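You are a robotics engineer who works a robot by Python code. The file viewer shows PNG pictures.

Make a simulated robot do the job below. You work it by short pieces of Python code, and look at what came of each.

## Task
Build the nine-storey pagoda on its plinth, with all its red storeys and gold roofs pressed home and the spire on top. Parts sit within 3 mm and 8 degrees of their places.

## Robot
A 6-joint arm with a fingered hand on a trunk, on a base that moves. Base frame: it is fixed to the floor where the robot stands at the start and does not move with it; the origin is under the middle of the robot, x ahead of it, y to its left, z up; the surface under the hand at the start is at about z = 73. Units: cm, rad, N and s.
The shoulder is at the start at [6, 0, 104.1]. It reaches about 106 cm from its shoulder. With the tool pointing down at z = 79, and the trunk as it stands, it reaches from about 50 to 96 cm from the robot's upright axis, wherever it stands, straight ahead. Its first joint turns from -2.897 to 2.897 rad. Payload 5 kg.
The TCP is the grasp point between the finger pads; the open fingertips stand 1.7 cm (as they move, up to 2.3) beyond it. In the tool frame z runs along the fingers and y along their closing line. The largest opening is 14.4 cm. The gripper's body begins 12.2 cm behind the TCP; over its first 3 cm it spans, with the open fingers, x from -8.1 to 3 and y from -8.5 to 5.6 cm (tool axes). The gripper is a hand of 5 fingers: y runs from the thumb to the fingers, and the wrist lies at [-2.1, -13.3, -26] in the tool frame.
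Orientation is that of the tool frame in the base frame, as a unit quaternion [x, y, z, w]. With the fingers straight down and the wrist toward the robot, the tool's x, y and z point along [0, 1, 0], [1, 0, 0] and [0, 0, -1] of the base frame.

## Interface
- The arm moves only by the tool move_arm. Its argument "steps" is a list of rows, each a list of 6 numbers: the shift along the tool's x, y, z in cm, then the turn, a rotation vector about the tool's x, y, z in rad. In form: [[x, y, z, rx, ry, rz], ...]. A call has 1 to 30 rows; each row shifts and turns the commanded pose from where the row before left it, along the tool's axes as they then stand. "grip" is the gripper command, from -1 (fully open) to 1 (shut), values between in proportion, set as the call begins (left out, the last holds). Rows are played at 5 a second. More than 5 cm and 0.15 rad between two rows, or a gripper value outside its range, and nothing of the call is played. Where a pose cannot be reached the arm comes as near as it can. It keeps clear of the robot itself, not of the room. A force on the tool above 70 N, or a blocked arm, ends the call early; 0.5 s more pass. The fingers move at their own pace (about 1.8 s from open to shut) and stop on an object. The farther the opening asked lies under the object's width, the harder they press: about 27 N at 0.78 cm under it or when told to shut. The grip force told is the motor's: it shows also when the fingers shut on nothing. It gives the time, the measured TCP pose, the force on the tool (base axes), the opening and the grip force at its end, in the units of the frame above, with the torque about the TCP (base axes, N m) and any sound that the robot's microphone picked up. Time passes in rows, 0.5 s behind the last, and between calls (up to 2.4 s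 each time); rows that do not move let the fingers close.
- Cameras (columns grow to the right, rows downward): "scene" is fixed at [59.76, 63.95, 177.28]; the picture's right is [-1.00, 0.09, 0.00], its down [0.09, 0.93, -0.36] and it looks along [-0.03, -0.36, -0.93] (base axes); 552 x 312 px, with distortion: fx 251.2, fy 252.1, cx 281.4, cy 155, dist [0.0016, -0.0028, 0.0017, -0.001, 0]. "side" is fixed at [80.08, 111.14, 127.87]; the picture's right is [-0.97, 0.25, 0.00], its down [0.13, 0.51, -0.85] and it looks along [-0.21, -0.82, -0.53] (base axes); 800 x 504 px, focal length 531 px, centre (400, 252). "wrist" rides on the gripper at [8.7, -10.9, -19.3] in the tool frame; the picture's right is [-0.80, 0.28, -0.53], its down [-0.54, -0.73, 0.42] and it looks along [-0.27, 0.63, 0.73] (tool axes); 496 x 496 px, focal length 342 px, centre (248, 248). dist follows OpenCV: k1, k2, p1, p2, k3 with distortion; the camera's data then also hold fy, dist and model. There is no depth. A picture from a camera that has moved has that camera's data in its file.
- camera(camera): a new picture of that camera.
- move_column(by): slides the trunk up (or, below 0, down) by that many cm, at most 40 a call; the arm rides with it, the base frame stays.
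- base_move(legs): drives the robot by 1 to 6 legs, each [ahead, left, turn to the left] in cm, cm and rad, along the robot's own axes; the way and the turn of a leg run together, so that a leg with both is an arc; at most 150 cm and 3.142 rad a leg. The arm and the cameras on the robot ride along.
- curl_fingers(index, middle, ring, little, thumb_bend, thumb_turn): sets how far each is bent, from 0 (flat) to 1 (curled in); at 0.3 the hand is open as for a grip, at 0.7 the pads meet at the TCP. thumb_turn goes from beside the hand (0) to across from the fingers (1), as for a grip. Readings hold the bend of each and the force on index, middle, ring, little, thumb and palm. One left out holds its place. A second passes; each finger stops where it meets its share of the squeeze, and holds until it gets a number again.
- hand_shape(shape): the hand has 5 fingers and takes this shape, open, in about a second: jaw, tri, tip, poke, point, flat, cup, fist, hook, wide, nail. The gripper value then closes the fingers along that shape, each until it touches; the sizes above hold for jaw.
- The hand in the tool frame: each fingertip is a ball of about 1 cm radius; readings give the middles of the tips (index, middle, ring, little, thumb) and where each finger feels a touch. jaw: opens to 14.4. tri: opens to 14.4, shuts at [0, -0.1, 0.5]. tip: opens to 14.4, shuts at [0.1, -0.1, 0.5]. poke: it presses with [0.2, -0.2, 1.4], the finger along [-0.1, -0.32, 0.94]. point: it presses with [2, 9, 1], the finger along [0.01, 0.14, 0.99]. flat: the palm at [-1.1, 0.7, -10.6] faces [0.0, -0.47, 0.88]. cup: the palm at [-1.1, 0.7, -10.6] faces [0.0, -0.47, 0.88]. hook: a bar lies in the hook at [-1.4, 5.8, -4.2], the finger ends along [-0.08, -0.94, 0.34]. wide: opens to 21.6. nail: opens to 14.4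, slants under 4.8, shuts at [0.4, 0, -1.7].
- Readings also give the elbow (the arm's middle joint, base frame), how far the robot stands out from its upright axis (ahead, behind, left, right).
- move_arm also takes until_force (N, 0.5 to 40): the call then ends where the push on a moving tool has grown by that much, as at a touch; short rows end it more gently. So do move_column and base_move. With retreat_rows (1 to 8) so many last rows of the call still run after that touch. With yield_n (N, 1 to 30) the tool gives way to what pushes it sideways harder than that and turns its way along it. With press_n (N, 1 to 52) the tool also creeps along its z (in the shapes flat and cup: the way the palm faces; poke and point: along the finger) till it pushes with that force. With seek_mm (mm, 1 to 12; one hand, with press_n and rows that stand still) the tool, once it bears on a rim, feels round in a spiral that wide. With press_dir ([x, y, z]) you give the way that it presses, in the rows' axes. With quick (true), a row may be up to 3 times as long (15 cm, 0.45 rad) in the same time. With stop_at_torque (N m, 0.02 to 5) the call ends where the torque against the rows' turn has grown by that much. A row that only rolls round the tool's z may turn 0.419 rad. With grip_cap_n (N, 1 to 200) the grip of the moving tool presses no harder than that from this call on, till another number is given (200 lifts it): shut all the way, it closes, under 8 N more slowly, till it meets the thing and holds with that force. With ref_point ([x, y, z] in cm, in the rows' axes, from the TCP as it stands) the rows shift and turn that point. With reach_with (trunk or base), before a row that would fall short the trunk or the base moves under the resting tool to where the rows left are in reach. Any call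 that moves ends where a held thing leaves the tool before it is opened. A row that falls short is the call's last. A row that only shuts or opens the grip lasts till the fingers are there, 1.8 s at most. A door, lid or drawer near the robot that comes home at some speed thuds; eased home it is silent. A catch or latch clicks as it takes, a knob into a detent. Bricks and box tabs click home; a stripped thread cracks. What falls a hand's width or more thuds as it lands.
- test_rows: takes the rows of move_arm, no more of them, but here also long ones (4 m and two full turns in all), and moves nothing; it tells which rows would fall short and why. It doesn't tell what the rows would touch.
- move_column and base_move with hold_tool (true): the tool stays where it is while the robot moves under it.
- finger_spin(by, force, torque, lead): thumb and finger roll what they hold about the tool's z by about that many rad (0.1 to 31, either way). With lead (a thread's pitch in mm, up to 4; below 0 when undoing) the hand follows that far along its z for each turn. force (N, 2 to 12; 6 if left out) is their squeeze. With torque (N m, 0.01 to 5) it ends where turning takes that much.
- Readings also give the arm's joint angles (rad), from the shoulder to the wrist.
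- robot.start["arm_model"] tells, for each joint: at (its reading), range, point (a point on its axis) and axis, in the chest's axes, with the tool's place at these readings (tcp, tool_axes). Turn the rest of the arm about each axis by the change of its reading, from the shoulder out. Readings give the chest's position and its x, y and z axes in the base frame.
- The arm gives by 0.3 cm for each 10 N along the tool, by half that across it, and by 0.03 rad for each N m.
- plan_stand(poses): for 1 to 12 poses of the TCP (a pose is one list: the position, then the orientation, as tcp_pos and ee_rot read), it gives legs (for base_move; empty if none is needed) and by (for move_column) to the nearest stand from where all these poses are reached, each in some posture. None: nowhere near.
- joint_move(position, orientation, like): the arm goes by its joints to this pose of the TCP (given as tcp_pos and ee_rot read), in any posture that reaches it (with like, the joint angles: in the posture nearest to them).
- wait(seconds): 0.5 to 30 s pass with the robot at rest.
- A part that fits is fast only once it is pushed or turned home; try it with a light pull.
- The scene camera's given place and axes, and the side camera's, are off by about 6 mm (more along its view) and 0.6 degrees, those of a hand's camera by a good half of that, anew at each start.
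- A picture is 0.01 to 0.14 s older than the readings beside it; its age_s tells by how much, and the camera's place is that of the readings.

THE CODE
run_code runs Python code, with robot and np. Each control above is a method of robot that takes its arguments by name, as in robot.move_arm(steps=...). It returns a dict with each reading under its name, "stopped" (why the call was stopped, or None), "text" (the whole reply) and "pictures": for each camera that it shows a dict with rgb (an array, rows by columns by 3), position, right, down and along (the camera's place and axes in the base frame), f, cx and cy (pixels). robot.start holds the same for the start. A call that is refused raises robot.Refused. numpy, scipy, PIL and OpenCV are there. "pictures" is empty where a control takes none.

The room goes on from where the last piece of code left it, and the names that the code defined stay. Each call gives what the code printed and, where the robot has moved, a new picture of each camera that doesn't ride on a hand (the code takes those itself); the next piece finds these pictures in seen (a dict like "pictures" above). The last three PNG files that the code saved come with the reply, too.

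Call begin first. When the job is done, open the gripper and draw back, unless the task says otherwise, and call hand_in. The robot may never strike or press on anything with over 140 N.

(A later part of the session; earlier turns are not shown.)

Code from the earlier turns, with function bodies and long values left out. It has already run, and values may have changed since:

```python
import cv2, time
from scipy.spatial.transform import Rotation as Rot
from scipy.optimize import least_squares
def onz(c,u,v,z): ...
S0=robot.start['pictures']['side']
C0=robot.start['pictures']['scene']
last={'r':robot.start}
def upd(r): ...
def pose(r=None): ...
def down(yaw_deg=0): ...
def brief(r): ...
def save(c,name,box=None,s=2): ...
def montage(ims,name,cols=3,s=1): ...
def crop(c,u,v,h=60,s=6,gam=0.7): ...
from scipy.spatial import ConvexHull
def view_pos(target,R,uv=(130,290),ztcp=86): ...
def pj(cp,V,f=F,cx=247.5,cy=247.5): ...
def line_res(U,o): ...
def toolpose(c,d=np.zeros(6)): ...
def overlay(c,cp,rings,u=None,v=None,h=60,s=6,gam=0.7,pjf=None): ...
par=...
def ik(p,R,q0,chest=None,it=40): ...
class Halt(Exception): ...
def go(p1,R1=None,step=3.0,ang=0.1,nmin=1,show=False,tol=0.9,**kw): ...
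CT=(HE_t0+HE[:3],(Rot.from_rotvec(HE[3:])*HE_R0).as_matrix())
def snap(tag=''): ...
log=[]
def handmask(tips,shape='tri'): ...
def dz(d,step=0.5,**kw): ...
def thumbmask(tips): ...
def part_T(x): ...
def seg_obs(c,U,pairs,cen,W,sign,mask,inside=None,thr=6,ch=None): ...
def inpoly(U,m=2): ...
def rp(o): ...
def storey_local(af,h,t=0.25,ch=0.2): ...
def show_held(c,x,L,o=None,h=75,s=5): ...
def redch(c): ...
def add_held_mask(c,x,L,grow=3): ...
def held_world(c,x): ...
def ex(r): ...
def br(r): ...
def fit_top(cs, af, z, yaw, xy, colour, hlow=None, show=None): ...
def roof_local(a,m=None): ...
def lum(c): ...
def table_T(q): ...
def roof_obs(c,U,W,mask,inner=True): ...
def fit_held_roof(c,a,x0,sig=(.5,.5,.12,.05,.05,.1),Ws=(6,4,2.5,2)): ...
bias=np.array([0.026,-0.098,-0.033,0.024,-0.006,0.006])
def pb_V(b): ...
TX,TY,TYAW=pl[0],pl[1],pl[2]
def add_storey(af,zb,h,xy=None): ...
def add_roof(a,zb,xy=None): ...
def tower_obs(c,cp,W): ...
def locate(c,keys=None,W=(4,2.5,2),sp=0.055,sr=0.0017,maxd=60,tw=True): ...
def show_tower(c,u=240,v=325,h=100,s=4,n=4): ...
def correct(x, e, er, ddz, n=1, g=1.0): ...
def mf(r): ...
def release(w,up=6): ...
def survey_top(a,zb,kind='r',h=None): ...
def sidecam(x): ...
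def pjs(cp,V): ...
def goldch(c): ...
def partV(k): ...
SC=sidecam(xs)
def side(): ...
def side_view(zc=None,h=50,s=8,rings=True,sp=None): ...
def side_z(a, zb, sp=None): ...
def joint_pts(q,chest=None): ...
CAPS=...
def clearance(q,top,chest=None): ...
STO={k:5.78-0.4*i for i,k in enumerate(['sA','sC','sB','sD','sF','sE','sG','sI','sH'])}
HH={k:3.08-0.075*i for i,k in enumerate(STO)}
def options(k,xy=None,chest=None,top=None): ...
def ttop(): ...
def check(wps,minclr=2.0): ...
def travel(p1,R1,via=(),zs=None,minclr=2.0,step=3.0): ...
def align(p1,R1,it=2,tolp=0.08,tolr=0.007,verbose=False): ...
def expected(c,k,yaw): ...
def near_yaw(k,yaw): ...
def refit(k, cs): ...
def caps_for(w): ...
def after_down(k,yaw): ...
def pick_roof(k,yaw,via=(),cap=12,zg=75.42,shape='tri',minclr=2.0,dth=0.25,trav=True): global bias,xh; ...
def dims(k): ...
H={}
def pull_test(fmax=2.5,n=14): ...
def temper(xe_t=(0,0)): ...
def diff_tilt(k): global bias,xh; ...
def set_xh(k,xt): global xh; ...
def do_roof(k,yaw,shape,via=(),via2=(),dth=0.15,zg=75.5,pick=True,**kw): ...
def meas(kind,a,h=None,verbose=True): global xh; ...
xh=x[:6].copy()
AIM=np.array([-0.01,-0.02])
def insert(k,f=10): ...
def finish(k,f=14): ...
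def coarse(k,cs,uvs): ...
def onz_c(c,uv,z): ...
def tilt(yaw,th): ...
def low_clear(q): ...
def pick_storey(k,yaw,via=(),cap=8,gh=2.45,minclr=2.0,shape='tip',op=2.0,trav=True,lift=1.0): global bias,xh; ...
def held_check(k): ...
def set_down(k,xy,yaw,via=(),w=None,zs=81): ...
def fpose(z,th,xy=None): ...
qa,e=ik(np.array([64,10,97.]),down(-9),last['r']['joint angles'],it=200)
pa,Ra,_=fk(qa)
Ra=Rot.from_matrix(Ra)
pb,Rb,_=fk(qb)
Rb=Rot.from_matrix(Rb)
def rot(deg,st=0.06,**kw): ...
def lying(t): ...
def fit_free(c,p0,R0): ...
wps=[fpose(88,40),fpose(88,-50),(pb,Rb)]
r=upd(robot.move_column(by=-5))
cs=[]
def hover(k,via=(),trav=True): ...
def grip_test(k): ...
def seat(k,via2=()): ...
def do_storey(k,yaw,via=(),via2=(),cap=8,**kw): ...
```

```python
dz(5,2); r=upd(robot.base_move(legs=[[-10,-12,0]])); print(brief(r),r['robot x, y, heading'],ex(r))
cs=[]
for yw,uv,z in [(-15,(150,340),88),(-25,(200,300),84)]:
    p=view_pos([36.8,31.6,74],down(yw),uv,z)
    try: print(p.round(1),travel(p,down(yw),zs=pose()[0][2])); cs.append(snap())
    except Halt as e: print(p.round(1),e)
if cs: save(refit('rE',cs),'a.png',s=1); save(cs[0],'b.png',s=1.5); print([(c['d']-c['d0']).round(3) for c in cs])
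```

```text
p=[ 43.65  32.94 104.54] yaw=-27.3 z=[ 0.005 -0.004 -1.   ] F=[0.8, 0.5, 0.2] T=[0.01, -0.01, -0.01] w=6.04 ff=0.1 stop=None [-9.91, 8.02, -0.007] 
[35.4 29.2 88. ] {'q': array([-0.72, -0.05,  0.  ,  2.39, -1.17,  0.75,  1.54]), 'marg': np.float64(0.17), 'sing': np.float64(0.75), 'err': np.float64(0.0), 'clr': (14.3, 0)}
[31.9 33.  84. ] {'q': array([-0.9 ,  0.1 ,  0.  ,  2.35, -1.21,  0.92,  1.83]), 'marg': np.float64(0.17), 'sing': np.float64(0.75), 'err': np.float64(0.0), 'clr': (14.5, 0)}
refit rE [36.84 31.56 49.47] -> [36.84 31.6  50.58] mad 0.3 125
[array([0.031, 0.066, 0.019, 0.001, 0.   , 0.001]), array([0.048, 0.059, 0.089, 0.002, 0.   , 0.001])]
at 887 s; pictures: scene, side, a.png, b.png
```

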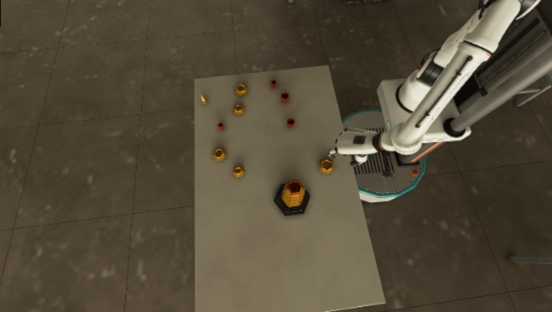

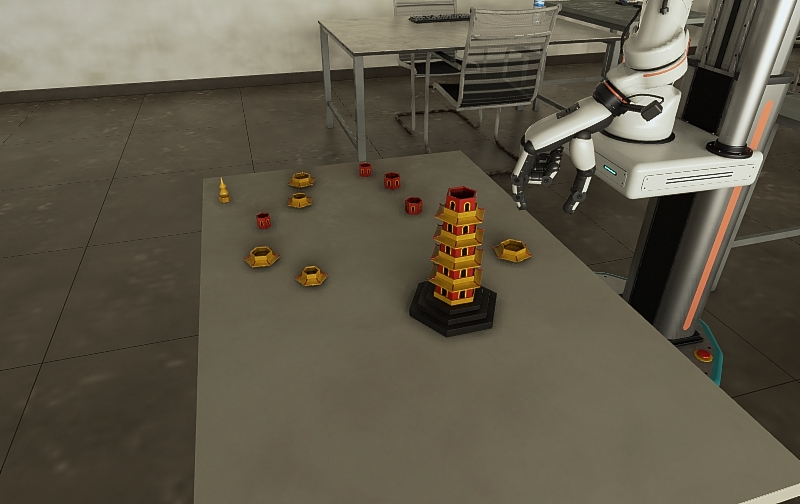

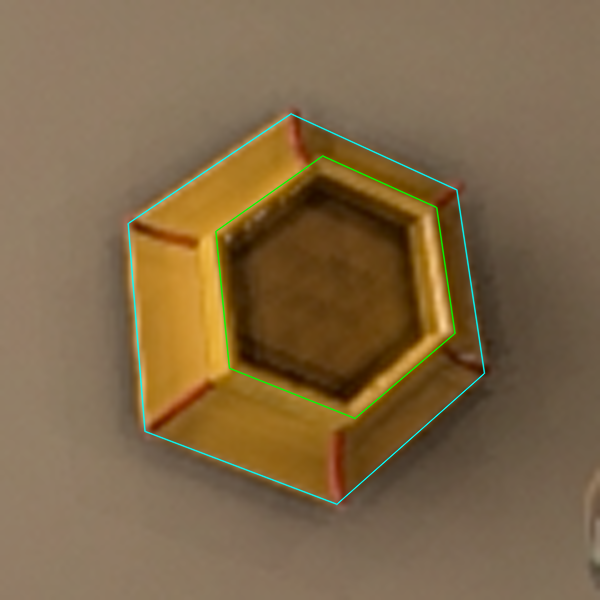

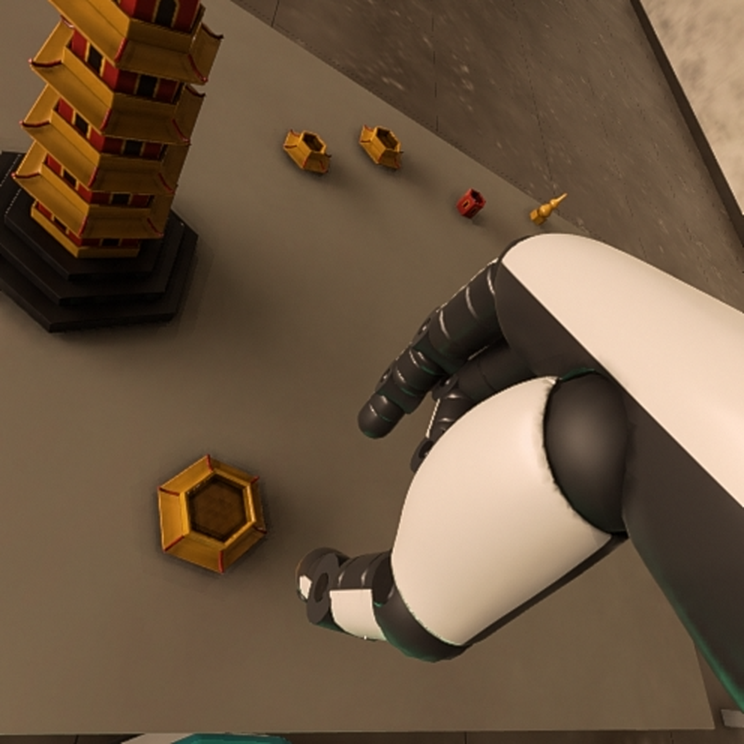

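```python
def do_roof(k,yaw,via=(),via2=(),dth=0.12,zg=75.45,cap=8,pick=True,**kw):
    if pick: im=pick_roof(k,yaw,via=via,shape='tip',dth=dth,zg=zg,cap=cap,**kw); save(im,'c.png',s=1)
    xe,xt=diff_tilt(k)
    if abs(xt[5])>0.07 or abs(xt[3:5]-xe[3:5]).max()>0.06 or abs(xt[:2]).max()>0.6 or abs(xt[2]-xe[2])>0.15 or last['r']['finger_force']<5: raise Halt('odd grip')
    xt[3:5]=(xt[3:5]+xe[3:5])/2; set_xh(k,xt)
    grip_test(k); seat(k,via2)
do_roof('rE',-10)
```

```text
{'q': array([-0.73,  0.23,  0.  ,  2.39, -1.6 ,  0.58,  2.06]), 'marg': np.float64(0.18), 'sing': np.float64(0.58), 'err': np.float64(0.0), 'clr': (10.5, 1)}
  aligned 1 [-0.   -0.13 -0.02] [-2.  4. -3.]
  aligned 1 [-0.01 -0.03 -0.03] [-2.  2.  2.]
bias [ 0.031 -0.     0.002  0.001 -0.001  0.008]
grip p=[36.78 31.73 75.4 ] F=[0.31, 0.52, 0.75] T=[0.03, -0.02, 0.0] w=3.99 ff=[8.1, 0.1, 0.0, 0.0, 7.0, 0.0]  touch: [[0.15, 2.33, 0.77], -, -, -, [-0.07, -2.57, 0.68]]
lift p=[36.72 31.6  76.19] F=[-0.01, -0.1, -0.67] T=[0.04, -0.01, 0.02] w=4.0 ff=[7.3, 0.0, 0.0, 0.1, 6.6, 0.0]  touch: [[0.13, 2.13, 0.72], -, -, -, [-0.14, -2.48, 0.61]]
exp [-0.037 -0.056  2.462  0.022 -0.002 -0.002] fit [-0.135 -0.109  2.463  0.023 -0.02  -0.005] mad 0.33 125
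free [-0.109 -0.211  2.334  0.069 -0.056  0.   ]
before-exp [ 0.014 -0.007 -0.008  0.027 -0.039  0.004] after-before [-0.084 -0.07  -0.017 -0.007 -0.001  0.001] true est [-0.122 -0.127  2.446  0.015 -0.003 -0.001]
xh [-0.113 -0.123  2.448  0.019 -0.003 -0.003]
  moved [-0.033 -0.288 -0.007 -0.001 -0.002 -0.015] mad 0.65 4.0 ff=[6.9, 0.0, 0.1, 0.1, 7.0, 0.0]  touch: [[-0.05, 2.06, 0.51], -, -, -, [-0.11, -2.45, 0.66]] [-0.01, 2.8, 0.61] [0.03, -3.18, 0.42]
Traceback (most recent call last):
  File "code81", line 8, in <module>
    do_roof('rE',-10)
    ~~~~~~~^^^^^^^^^^
  File "code81", line 7, in do_roof
    grip_test(k); seat(k,via2)
    ~~~~~~~~~^^^
  File "code78", line 19, in grip_test
    if abs(d[5])>0.04 or np.linalg.norm(d[:2])>0.12: raise Halt('creep')
                                                     ^^^^^^^^^^^^^^^^^^^
Halt: creep
at 904 s; pictures: scene, side, c.png
```

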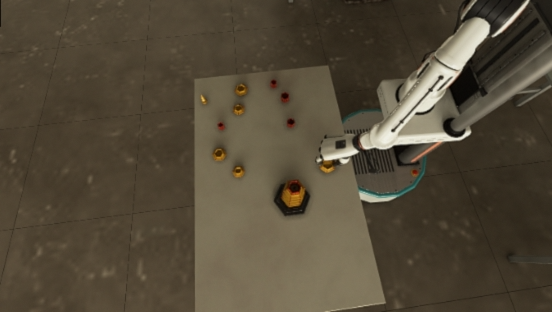

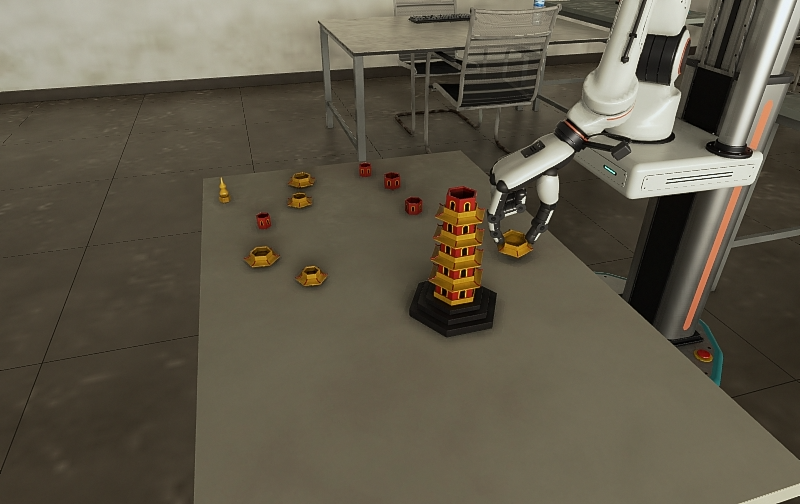

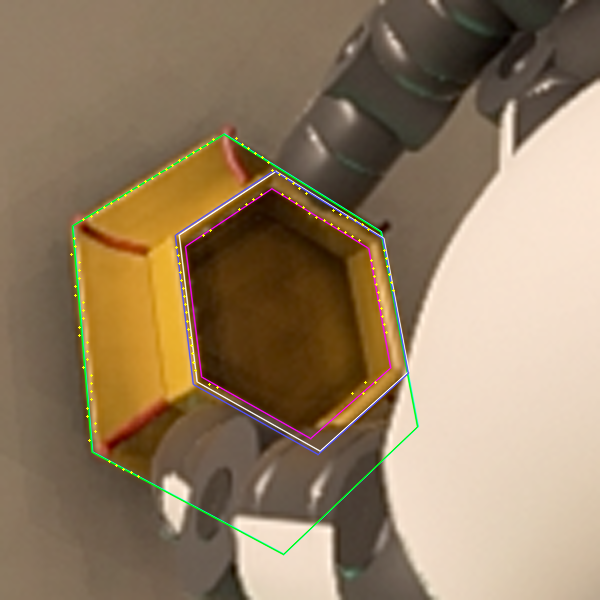

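```python
c=log[-1]; x,sd,mad,o=fit_held_roof(c,4.2,xh+[0,-0.2,0,0,0,0],sig=(.3,.3,.1,.08,.08,.08)); print(x.round(3),mad)
x0,_,mad0,_=fit_held_roof(log[-2],4.2,xh,sig=(.3,.3,.1,.08,.08,.08)); print(x0.round(3),mad0)
L=roof_local(4.2)[[0,1,2,3,4,5,24,25,26,27,28,29]]
montage([show_held(log[-2],xh,L,h=65,s=5),show_held(c,xh,L,h=65,s=5)],'a.png',2)
s=side(); u,v=pjs(SC,np.array([[36.8,31.6,77]]))[0]; save(crop(s,u,v,35,10),'b.png',s=1)
```

```text
[-0.208 -0.275  2.323  0.067 -0.225  0.023] 0.38699766343434483
[-0.087 -0.196  2.359  0.068 -0.058  0.007] 0.24564677257703593
at 904 s; pictures: a.png, b.png
```

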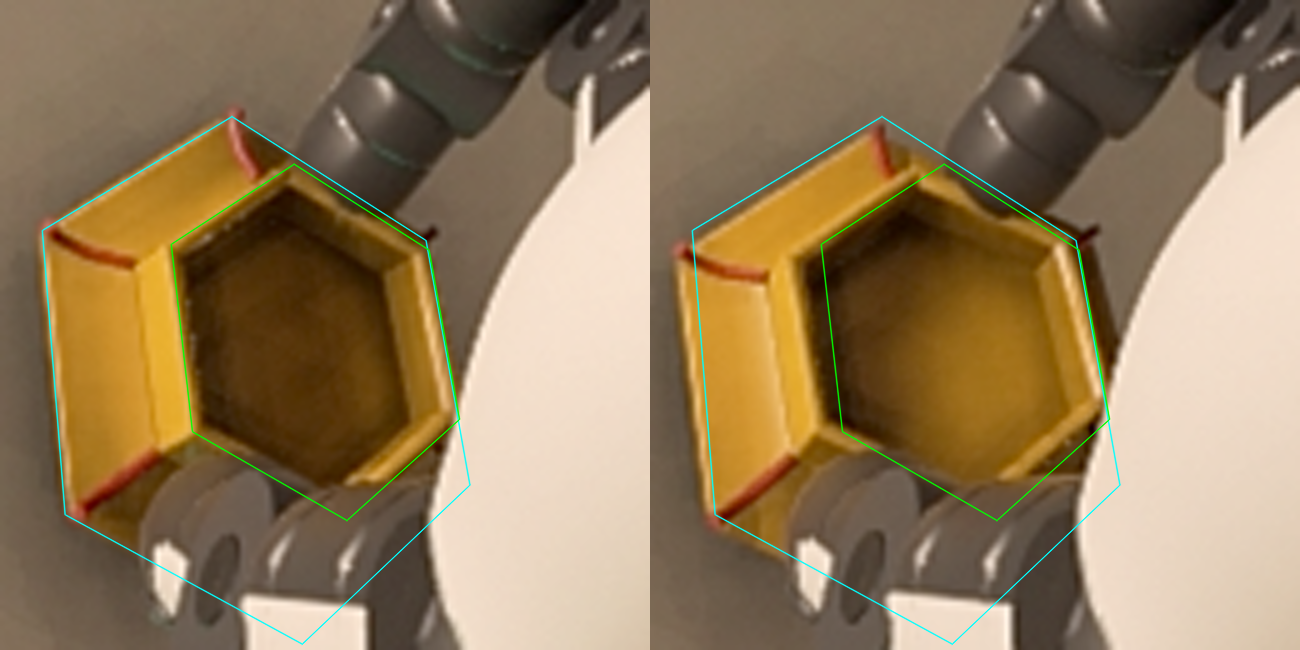

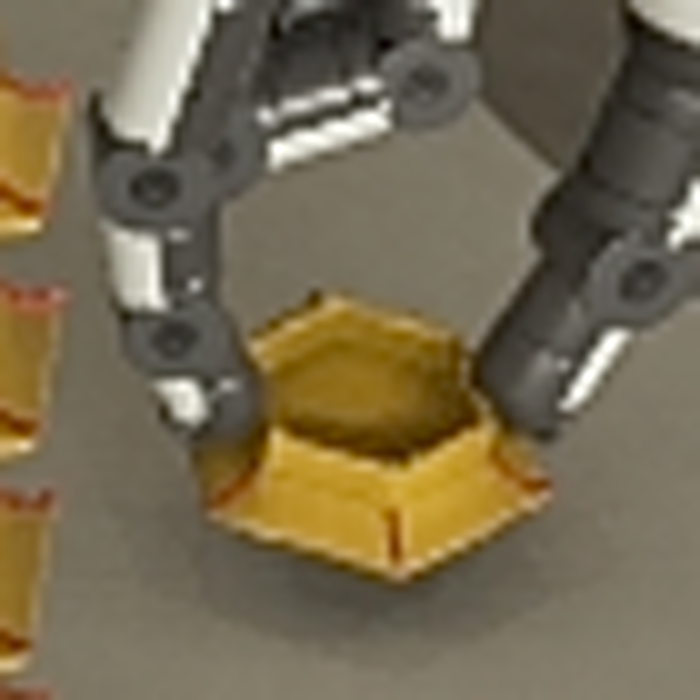

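```python
r=dz(-2.2,0.1,until_force=2.5); print(br(r))
if not r['stopped']: raise Halt('no touch')
release(6.3,5)
c1=snap(); p=view_pos([36.8,31.6,74],down(-15),(190,310),84); check([(p,down(-15))]); go(p,down(-15)); c2=snap()
i1=refit('rE',[c2,c1])
im=pick_roof('rE',-10,shape='tip',dth=0.12,zg=75.54,cap=12.5,trav=False) if go([par['rE'][0],par['rE'][1],80],down(-10)) and go([par['rE'][0],par['rE'][1],78.5],down(near_yaw('rE',-10))*Rot.from_rotvec([-0.02,0,0])) else None
xe,xt=diff_tilt('rE'); xt[3:5]=(xt[3:5]+xe[3:5])/2; set_xh('rE',xt); montage([i1,im],'a.png',2)
grip_test('rE'); dz(-1,0.5); grip_test('rE')
```

```text
p=[36.77 31.52 75.65] F=[0.2, 0.2, -0.7] T=[0.04, 0.0, -0.02] w=3.99 ff=[7.3, 0.0, 0.0, 0.0, 7.3, 0.0] STOP:stopped in row 17: the force on the tool changed by as much  touch: [[-0.02, 2.06, 0.51], -, -, -, [-0.2, -2.46, 0.61]]
rel p=[36.77 31.52 75.64] F=[-0.01, -0.06, -0.07] T=[-0.01, 0.02, -0.03] w=6.14 ff=[0.1, 0.1, 0.0, 0.0, 0.0, 0.0]  
refit rE [36.84 31.6  50.58] -> [36.71 31.61 50.82] mad 0.21 119
  aligned 1 [ 0.05  0.03 -0.02] [ 4. -0.  2.]
  aligned 3 [ 0.03 -0.08 -0.03] [-3. -0.  2.]
bias [ 0.     0.021  0.003  0.001 -0.001 -0.001]
grip p=[36.62 31.64 75.41] F=[-0.13, -0.07, -0.09] T=[0.03, -0.02, -0.02] w=3.98 ff=[10.9, 0.1, 0.1, 0.0, 10.5, 0.1]  touch: [[0.15, 2.29, 0.64], -, -, -, [0.01, -2.2, 0.43]]
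lift p=[36.52 31.59 76.34] F=[0.02, -0.03, -0.18] T=[0.0, -0.04, -0.02] w=3.98 ff=[10.8, 0.0, 0.0, 0.0, 10.5, 0.0]  touch: [[0.14, 2.2, 0.62], -, -, -, [-0.02, -2.22, 0.39]]
exp [-0.079 -0.01   2.552  0.019 -0.003 -0.002] fit [-0.04  -0.001  2.559  0.019 -0.018 -0.006] mad 0.32 122
free [-0.026 -0.077  2.47   0.06  -0.05  -0.002]
before-exp [-0.02   0.02   0.005  0.026 -0.038 -0.001] after-before [ 0.058 -0.018 -0.018 -0.     0.001 -0.002] true est [-0.021 -0.027  2.534  0.019 -0.003 -0.005]
xh [-0.017 -0.022  2.536  0.019 -0.004 -0.002]
  moved [-0.013  0.008  0.003 -0.    -0.005 -0.001] mad 0.4 3.98 ff=[10.8, 0.1, 0.0, 0.0, 10.5, 0.0]  touch: [[0.1, 2.25, 0.56], -, -, -, [0.01, -2.22, 0.35]] [0.08, 2.91, 0.56] [0.0, -2.98, 0.42]
  moved [ 0.019  0.007  0.004 -0.    -0.005  0.001] mad 0.29 3.98 ff=[10.6, 0.0, 0.0, 0.0, 10.4, 0.1]  touch: [[0.1, 2.23, 0.53], -, -, -, [0.13, -2.18, 0.46]] [0.08, 2.91, 0.56] [0.09, -3.01, 0.4]
at 931 s; pictures: scene, side, a.png
```

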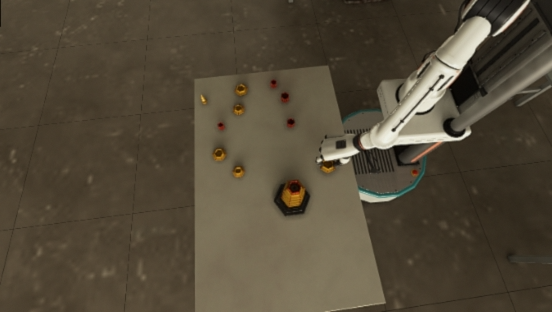

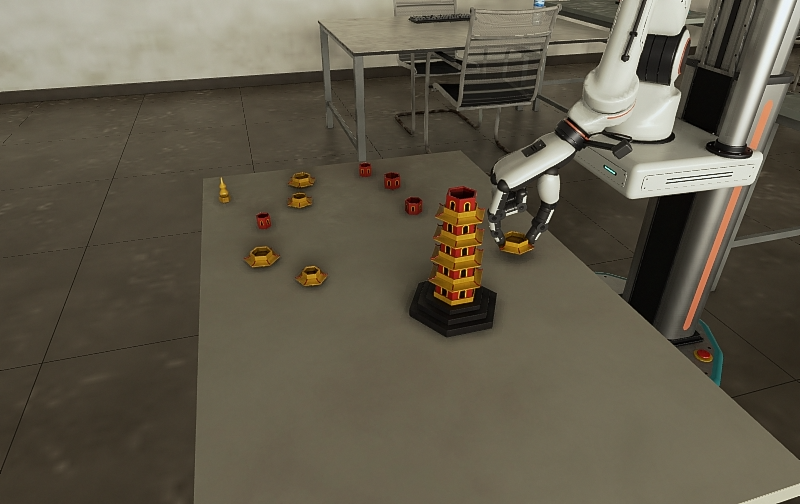

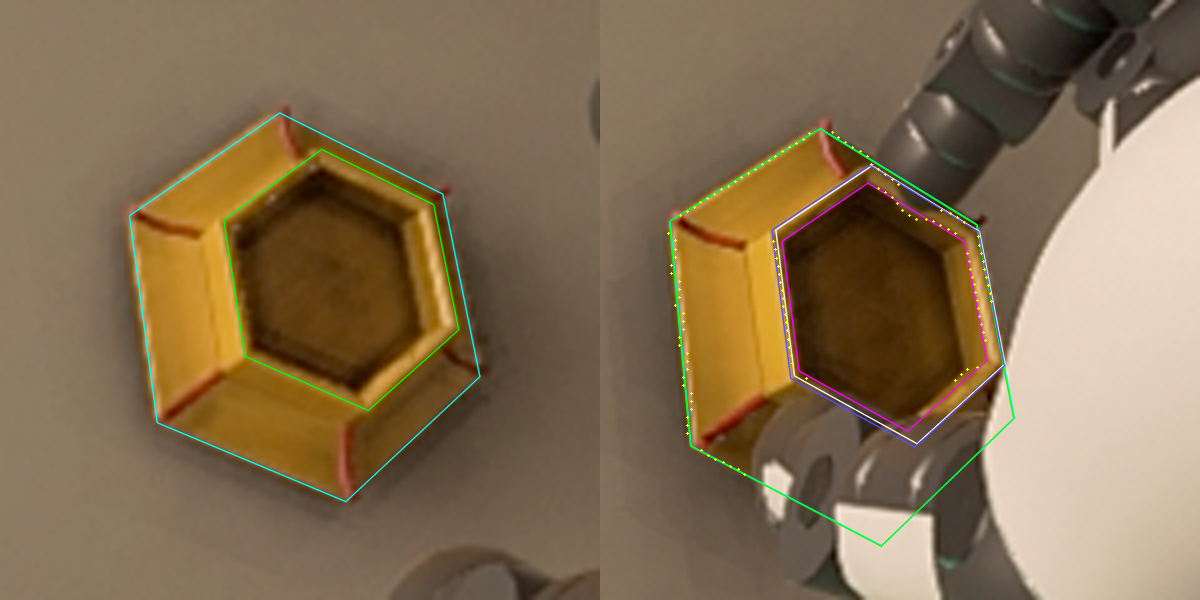

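```python
seat('rE')
```

```text
inhand [ 0.007 -0.045  2.528  0.019 -0.009 -0.003] mad 0.26 part [53.33 44.77 98.07] err [0.07 0.1 ] [  9.  -0. -12.] d [ 0.05  0.04 -0.03] n [79, 32, 7, 8, 19, 6]
inhand [ 0.004 -0.041  2.53   0.019 -0.009 -0.007] mad 0.44 part [53.4  44.87 95.99] err [-0.    0.01] [ 6. -3.  2.] d [-0.04 -0.05 -0.02] n [71, 32, 8, 9, 12]
inhand [ 0.008 -0.039  2.53   0.019 -0.009 -0.001] mad 0.37 part [53.39 44.79 94.59] err [0.   0.09] [ 5. -2.  7.] d [-0.01  0.01 -0.03] n [72, 34, 8, 9, 10]
inhand [ 0.008 -0.048  2.529  0.019 -0.009 -0.004] mad 0.35 part [53.36 44.91 94.54] err [ 0.04 -0.04] [-2. -1. -4.] d [ 0.05 -0.08 -0.01] n [71, 34, 8, 9, 8]
inhand [ 0.008 -0.043  2.529  0.019 -0.009 -0.002] mad 0.36 part [53.43 44.95 94.58] err [-0.03 -0.07] [-0.  2.  5.] d [-0.07 -0.   -0.02] n [71, 35, 6, 8, 9]
inhand [ 0.009 -0.043  2.53   0.019 -0.009 -0.003] mad 0.38 part [53.38 44.85 94.52] err [0.02 0.03] [1. 1. 4.] d [-0.03 -0.05 -0.02] n [71, 36, 8, 9, 10]
touch p=[53.45 44.91 96.23] F=[0.5, 0.2, 0.1] T=[-0.01, 0.03, 0.05] w=3.87 ff=[11.2, 0.0, 0.1, 0.0, 11.2, 0.0] STOP:stopped in row 15: the force on the tool changed by as much  touch: [[0.09, 2.33, 0.66], -, -, -, [-0.04, -2.14, 0.41]] | heard: snap
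  base z ~ 93.7 rim 94.18
press p=[53.4  45.03 96.21] F=[-0.51, -0.5, 6.54] T=[0.01, 0.03, 0.0] w=3.87 ff=[13.4, 0.0, 0.0, 0.0, 13.9, 0.1]  touch: [[0.11, 2.36, 0.75], -, -, -, [-0.14, -2.41, 0.68]]
  base z ~ 93.68 want 93.75 snap True
press2 p=[53.43 45.04 96.2 ] F=[-0.85, -0.12, 10.0] T=[0.02, 0.08, -0.04] w=3.87 ff=[14.5, 0.0, 0.1, 0.0, 15.3, 0.0]  touch: [[0.03, 2.5, 0.92], -, -, -, [-0.21, -2.52, 0.82]]
pull [(-0.03, 7.5), (-0.01, 3.0), (0.0, 1.1), (0.22, -1.4), (0.11, -3.6)] HELD
rel p=[53.52 44.83 96.28] F=[-0.22, 0.16, -0.33] T=[-0.03, 0.02, 0.0] w=5.92 ff=[0.0, 0.0, 0.0, 0.1, 0.1, 0.1]  
side: dx 0.03 zb 93.81 n 34
d [-0.01 -0.1   0.01] top 95.84
at 963 s; pictures: scene, side, a.png, b.png
```

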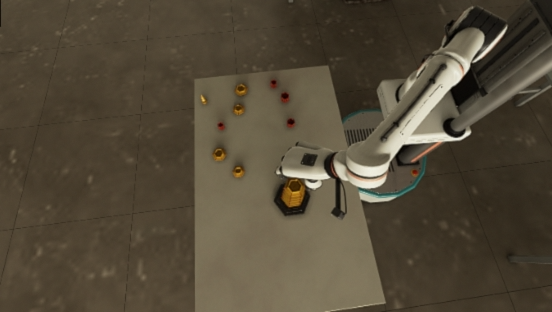

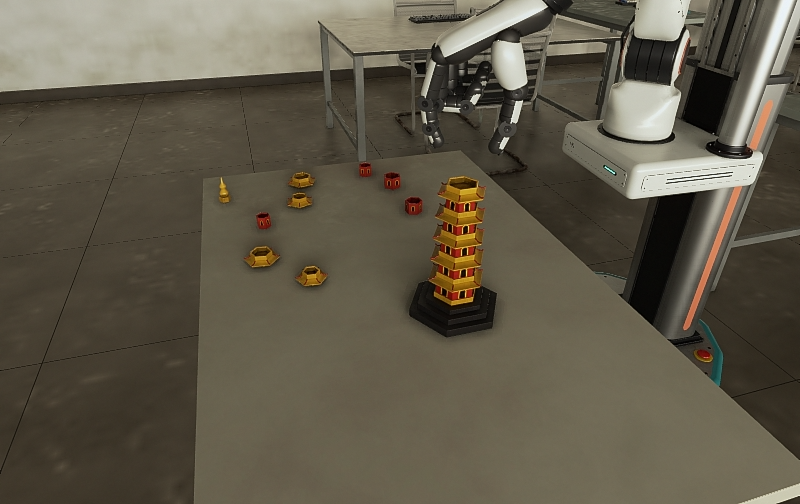

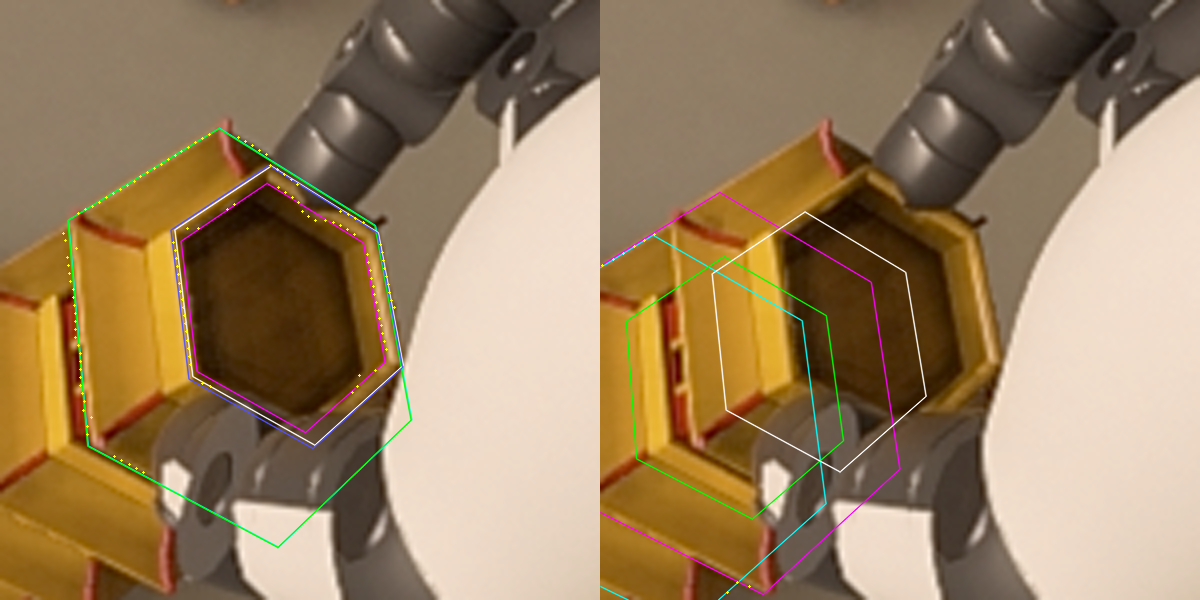

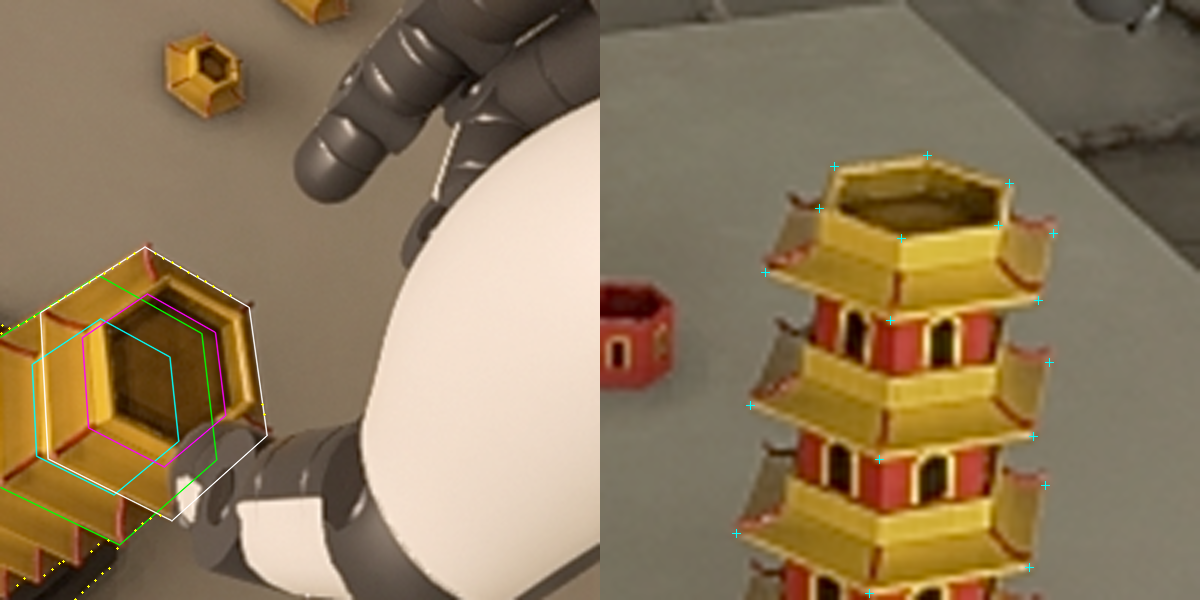

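```python
print('\n'.join(options('sE',top=ttop())))
do_storey('sE',-67,via=[(54,20,-50)],via2=[(54,20,-50)],cap=8.5); os.remove('c.png')
```

```text
yaw -67 (rel -55) e0.0 m0.58 j5 0.75 clr (27.7, 9)
yaw -7 (rel 5) e0.0 m0.45 j5 0.16 clr (34.0, 9)
yaw 53 (rel 65) e0.0 m0.67 j5 0.99 clr (37.6, 0)
{'q': array([ 0.03,  0.46,  0.  ,  1.99, -1.25,  0.79,  1.77]), 'marg': np.float64(0.58), 'sing': np.float64(0.79), 'err': np.float64(0.01), 'clr': (4.9, 3)}
  aligned 1 [-0.04 -0.09 -0.01] [-1.  4. -1.]
  aligned 2 [ 0.02  0.02 -0.02] [ 1.  2. -2.]
grip p=[51.99 -4.93 75.44] F=[-0.08, 0.08, -0.12] T=[-0.02, 0.0, -0.01] w=3.44 ff=[7.2, 0.1, 0.0, 0.1, 7.3, 0.0]  touch: [[0.0, 2.01, 0.52], -, -, -, [0.07, -1.79, 0.43]]
lift p=[51.94 -4.77 76.57] F=[-0.35, -0.13, -0.22] T=[0.01, 0.0, 0.03] w=3.44 ff=[7.3, 0.1, 0.0, 0.0, 7.3, 0.0]  touch: [[-0.03, 1.94, 0.57], -, -, -, [0.02, -1.94, 0.45]]
exp [ 0.023 -0.017  2.473  0.002 -0.001  0.002] fit [0.02  0.099 2.497 0.006 0.007 0.012] mad 0.13 73
  moved [-0.04   0.014  0.025  0.002 -0.008 -0.002] mad 0.12 3.43 ff=[7.3, 0.1, 0.1, 0.2, 7.3, 0.0]  touch: [[-0.07, 1.95, 0.48], -, -, -, [0.01, -1.85, 0.38]] [-0.01, 2.75, 0.52] [-0.08, -2.61, 0.42]
Traceback (most recent call last):
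  File "code78", line 29, in do_storey
    grip_test(k); temper(); seat(k,via2)
                            ~~~~^^^^^^^^
  File "code78", line 21, in seat
    e=hover(k,via2)
  File "code78", line 7, in hover
    c,x,pw,e,er=meas(k[0],a,h); e=e+AIM
                ~~~~^^^^^^^^^^
  File "code58", line 10, in meas
    save(show_held(c,x,L,o,h=70,s=6),'a.png',s=1); raise Halt(f'part moved in hand {x.round(3)} {xh.round(3)} mad {mad:.2f}')
                                                   ^^^^^^^^^^^^^^^^^^^^^^^^^^^^^^^^^^^^^^^^^^^^^^^^^^^^^^^^^^^^^^^^^^^^^^^^^^
Halt: part moved in hand [ 0.211 -0.149  2.516  0.009  0.039 -0.005  0.26   0.18 ] [0.02  0.099 2.497 0.003 0.003 0.012] mad 0.34
at 998 s; pictures: scene, side, c.png, a.png
```

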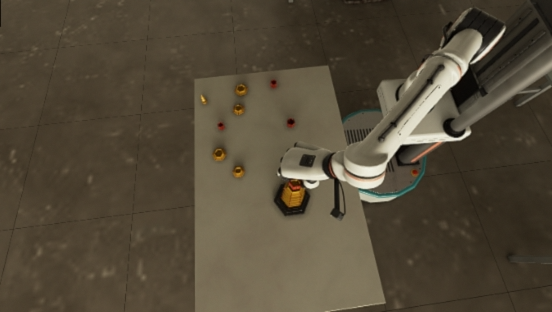

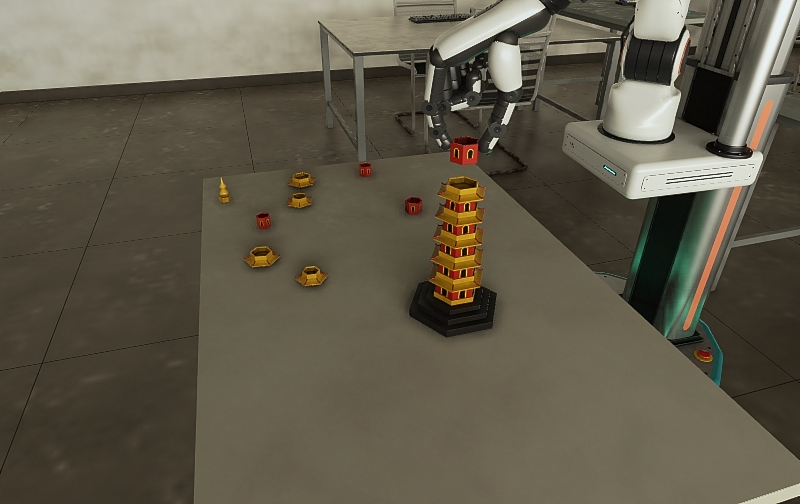

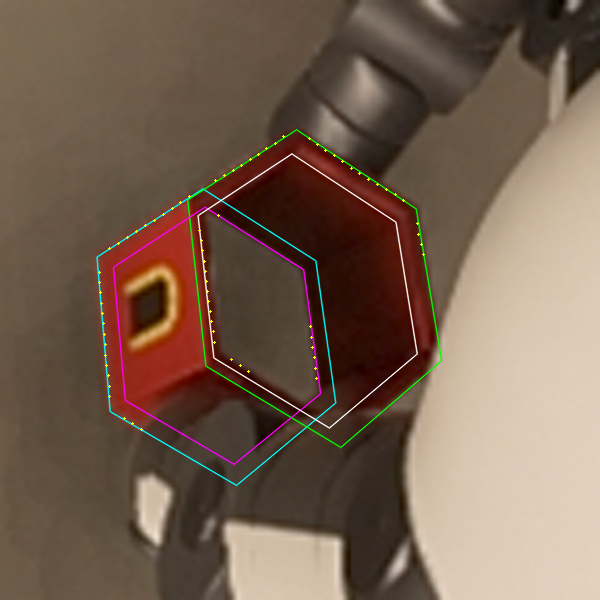

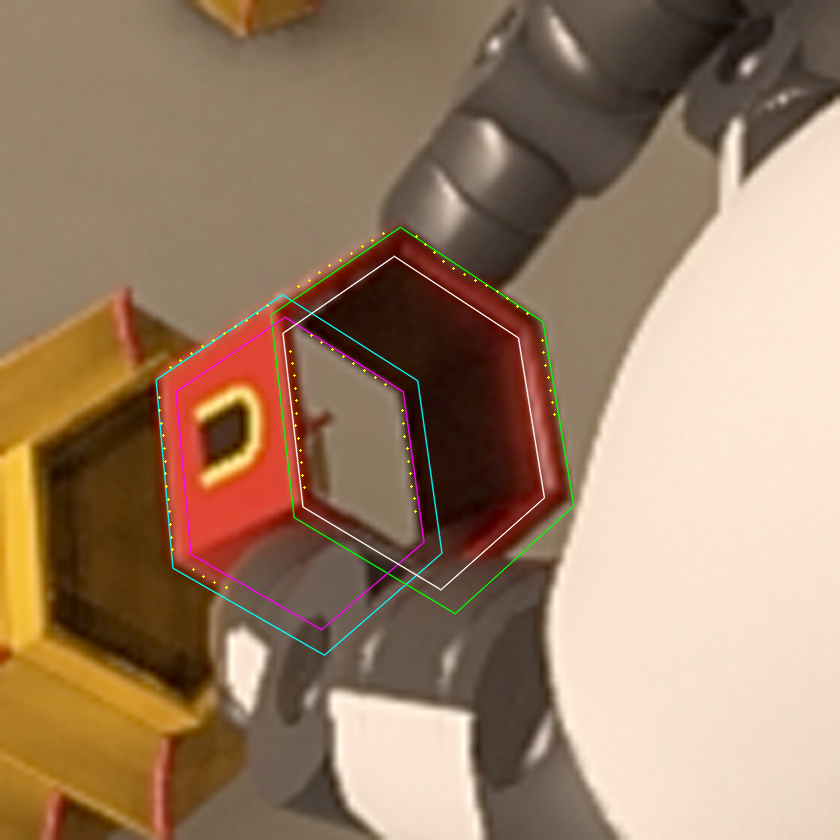

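```python
def joint_fit(k,x0,c=None,s=None,sig=(.3,.3,.3,.06,.08,.08)):
    c=c or snap('held'); s=s or side(); a,h=dims(k); L=storey_local(a,h) if k[0]=='s' else roof_local(a); mask=thumbmask(c['tips'])
    m0=c['mask']; add_held_mask(c,x0,L,7); locate(c); c['mask']=m0; pt,Rt=toolpose(c,c['d'])
    x0=np.array(x0[:6]); x=x0.copy(); sg=np.array(sig)
    def V_(x): p,R=part_T(x); return p+R.apply(L)
    # fingers in the side picture
    sm=np.zeros(s['rgb'].shape[:2],np.uint8)
    for j,sgn in ((0,1),(4,-1)):
        U=pjs(SC,pt+Rt.apply([c['tips'][j],c['tips'][j]+[0,sgn*1.5,-3]])); cv2.line(sm,tuple(int(round(v)) for v in U[0]),tuple(int(round(v)) for v in U[1]),1,14)
    for W in (5,3,2,2):
        U=pj(CT,V_(x)); Us=pjs(SC,pt+Rt.apply(V_(x)))
        if k[0]=='s':
            hv=ConvexHull(U[:12]).vertices; C=redch(c)
            o=seg_obs(c,U,list(zip(hv,np.roll(hv,-1))),U[:12].mean(0),W,-1,mask,ch=C)+seg_obs(c,U,rp(12),U[12:18].mean(0),min(W,3),1,mask,inpoly(U[18:24]),ch=C)
            if W<4: o+=seg_obs(c,U,rp(18),U[18:24].mean(0),2,1,mask,inpoly(U[12:18]),ch=C)
            hv=ConvexHull(Us[:12]).vertices; os_=seg_obs(s,Us,list(zip(hv,np.roll(hv,-1))),Us[:12].mean(0),max(1.5,W*0.6),-1,sm>0,ch=redch(s))
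        else:
            o=roof_obs(c,U,W,mask,W<5); os_=roof_obs(s,Us,max(1.5,W*0.6),sm>0,False)
        o=np.array(o); os_=np.array(os_)
        def res(x):
            V=V_(x); r=np.r_[line_res(pj(CT,V),o),line_res(pjs(SC,pt+Rt.apply(V)),os_)*1.3]/0.5; kk=max(1,W/2.5)
            return np.r_[np.sign(r)*kk*np.sqrt(np.log1p((r/kk)**2))*0.6,(x-x0)/sg]
        so=least_squares(res,x,x_scale=sg); x=so.x
    V=V_(x); print('joint',x.round(3),'sd',np.sqrt(np.diag(np.linalg.inv(so.jac.T@so.jac))).round(3),'mad',np.median(abs(line_res(pj(CT,V),o))).round(2),np.median(abs(line_res(pjs(SC,pt+Rt.apply(V)),os_))).round(2),len(os_))
    Vw=pt+Rt.apply(V); rs=[Vw[:6],Vw[6:12]] if k[0]=='s' else [Vw[:6],Vw[24:]]
    montage([show_held(c,x,L,o,h=60,s=5),overlay(s,SC,rs,h=30,s=10,pjf=pjs)],'a.png',2)
    return x
print(br(last['r']),last['r']['fingertips'])
x=joint_fit('sE',[0.1,0,2.7,0,0.02,0],c=log[-1])
```

```text
p=[ 53.31  45.03 102.29] F=[0.8, 0.6, -0.6] T=[-0.02, 0.0, 0.0] w=3.56 ff=[7.2, 0.1, 0.0, 0.0, 7.2, 0.0]  touch: [[0.05, 2.06, 0.54], -, -, -, [0.02, -1.73, 0.38]] [[-0.01, 2.75, 0.52], [-1.24, -0.24, -8.26], [-3.67, -0.61, -9.29], [-5.24, -0.78, -10.05], [-0.08, -2.61, 0.42]]
joint [0.118 0.029 2.842 0.041 0.042 0.013] sd [0.017 0.019 0.027 0.01  0.008 0.013] mad 0.09 0.13 26
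at 998 s; pictures: a.png
```

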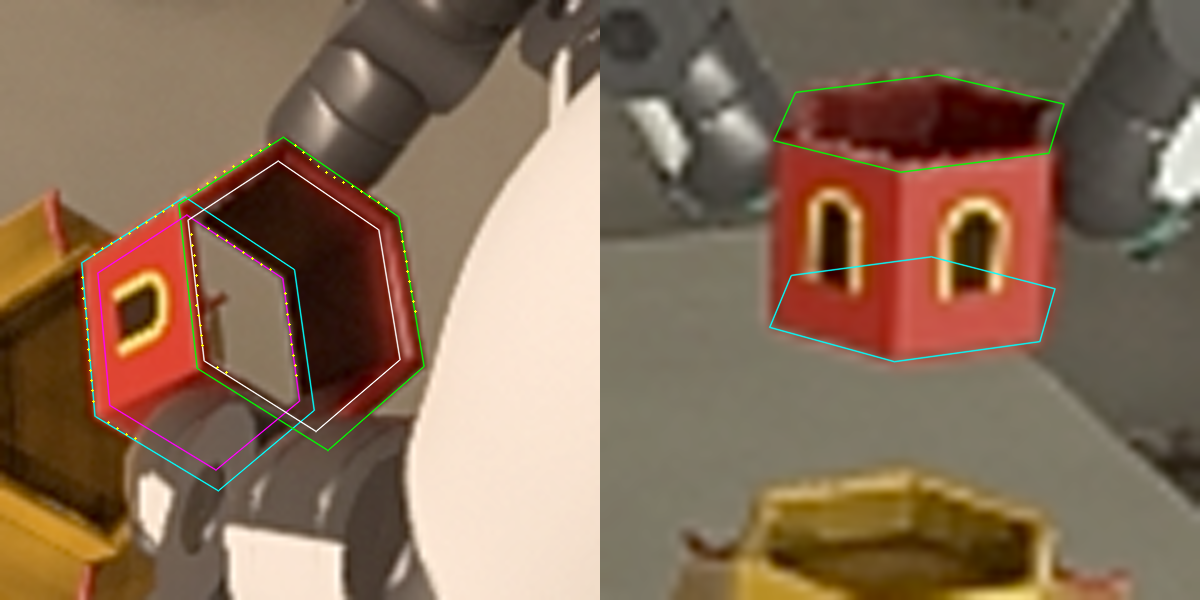

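```python
xh=x.copy(); xh[3:5]=[0.033,0.038]
c,x,pw,e,er=meas('s',STO['sE'],HH['sE']); correct(x,e+AIM,er*0.9,ttop()+1.8-pw[2],4)
e=hover('sE',trav=False)
if e>0.11: raise Halt('not aligned')
ok,zb=insert('sE',f=8)
if ok: finish('sE',f=11)
else: save(side_view(zc=ttop()),'b.png',s=1)
```

```text
inhand [0.114 0.036 2.844 0.034 0.039 0.015] mad 0.08 part [53.41 44.99 99.41] err [-0.01 -0.12] [-38. -13.  -2.] d [ 0.05 -0.01 -0.04] n [77, 29, 7, 8, 9, 19]
inhand [0.006 0.003 2.842 0.031 0.022 0.014] mad 0.14 part [53.31 44.73 97.58] err [0.09 0.14] [10. -9.  6.] d [ 0.02  0.03 -0.07] n [70, 33, 8, 8, 11, 20]
inhand [ 0.108 -0.034  2.838  0.034  0.036  0.01 ] mad 0.17 part [53.37 44.92 96.15] err [ 0.02 -0.04] [-5. -1. -6.] d [-0.03  0.02 -0.03] n [69, 32, 8, 9, 11, 17]
inhand [ 0.114 -0.038  2.837  0.034  0.037  0.008] mad 0.18 part [53.38 44.88 96.22] err [ 0.02 -0.01] [-5. -0. -8.] d [ 0.01 -0.02 -0.03] n [73, 33, 7, 8, 11, 18]
touch p=[53.29 44.86 97.76] F=[0.5, 0.6, 1.1] T=[0.02, 0.02, -0.01] w=3.54 ff=[7.3, 0.0, 0.1, 0.1, 7.5, 0.0] STOP:stopped in row 20: the force on the tool changed by as much  touch: [[0.04, 2.05, 0.53], -, -, -, [0.09, -1.84, 0.43]] | heard: snap
  base z ~ 94.95 rim 95.84
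press p=[53.36 44.89 97.75] F=[-0.46, 0.17, 6.76] T=[0.04, 0.05, 0.01] w=3.57 ff=[7.8, 0.1, 0.0, 0.0, 8.3, 0.0]  touch: [[-0.03, 1.99, 0.52], -, -, -, [0.09, -1.74, 0.43]]
  base z ~ 94.94 want 95.04 snap True
press2 p=[53.43 44.92 97.62] F=[-0.46, -0.07, 9.78] T=[0.01, 0.04, 0.05] w=3.63 ff=[8.3, 0.0, 0.1, 0.0, 8.9, 0.0]  touch: [[-0.08, 1.95, 0.5], -, -, -, [0.09, -1.74, 0.44]]
pull [(0.04, 6.6), (0.05, 3.8), (0.2, 1.8), (0.23, -0.6), (0.18, -3.5)] HELD
rel p=[53.31 44.9  97.76] F=[0.08, 0.1, -0.77] T=[-0.03, -0.06, -0.01] w=5.86 ff=[0.0, 0.0, 0.0, 0.0, 0.0, 0.0]  
d [ 0.04  0.   -0.03] top 97.71
at 1020 s; pictures: scene, side, a.png, b.png
```

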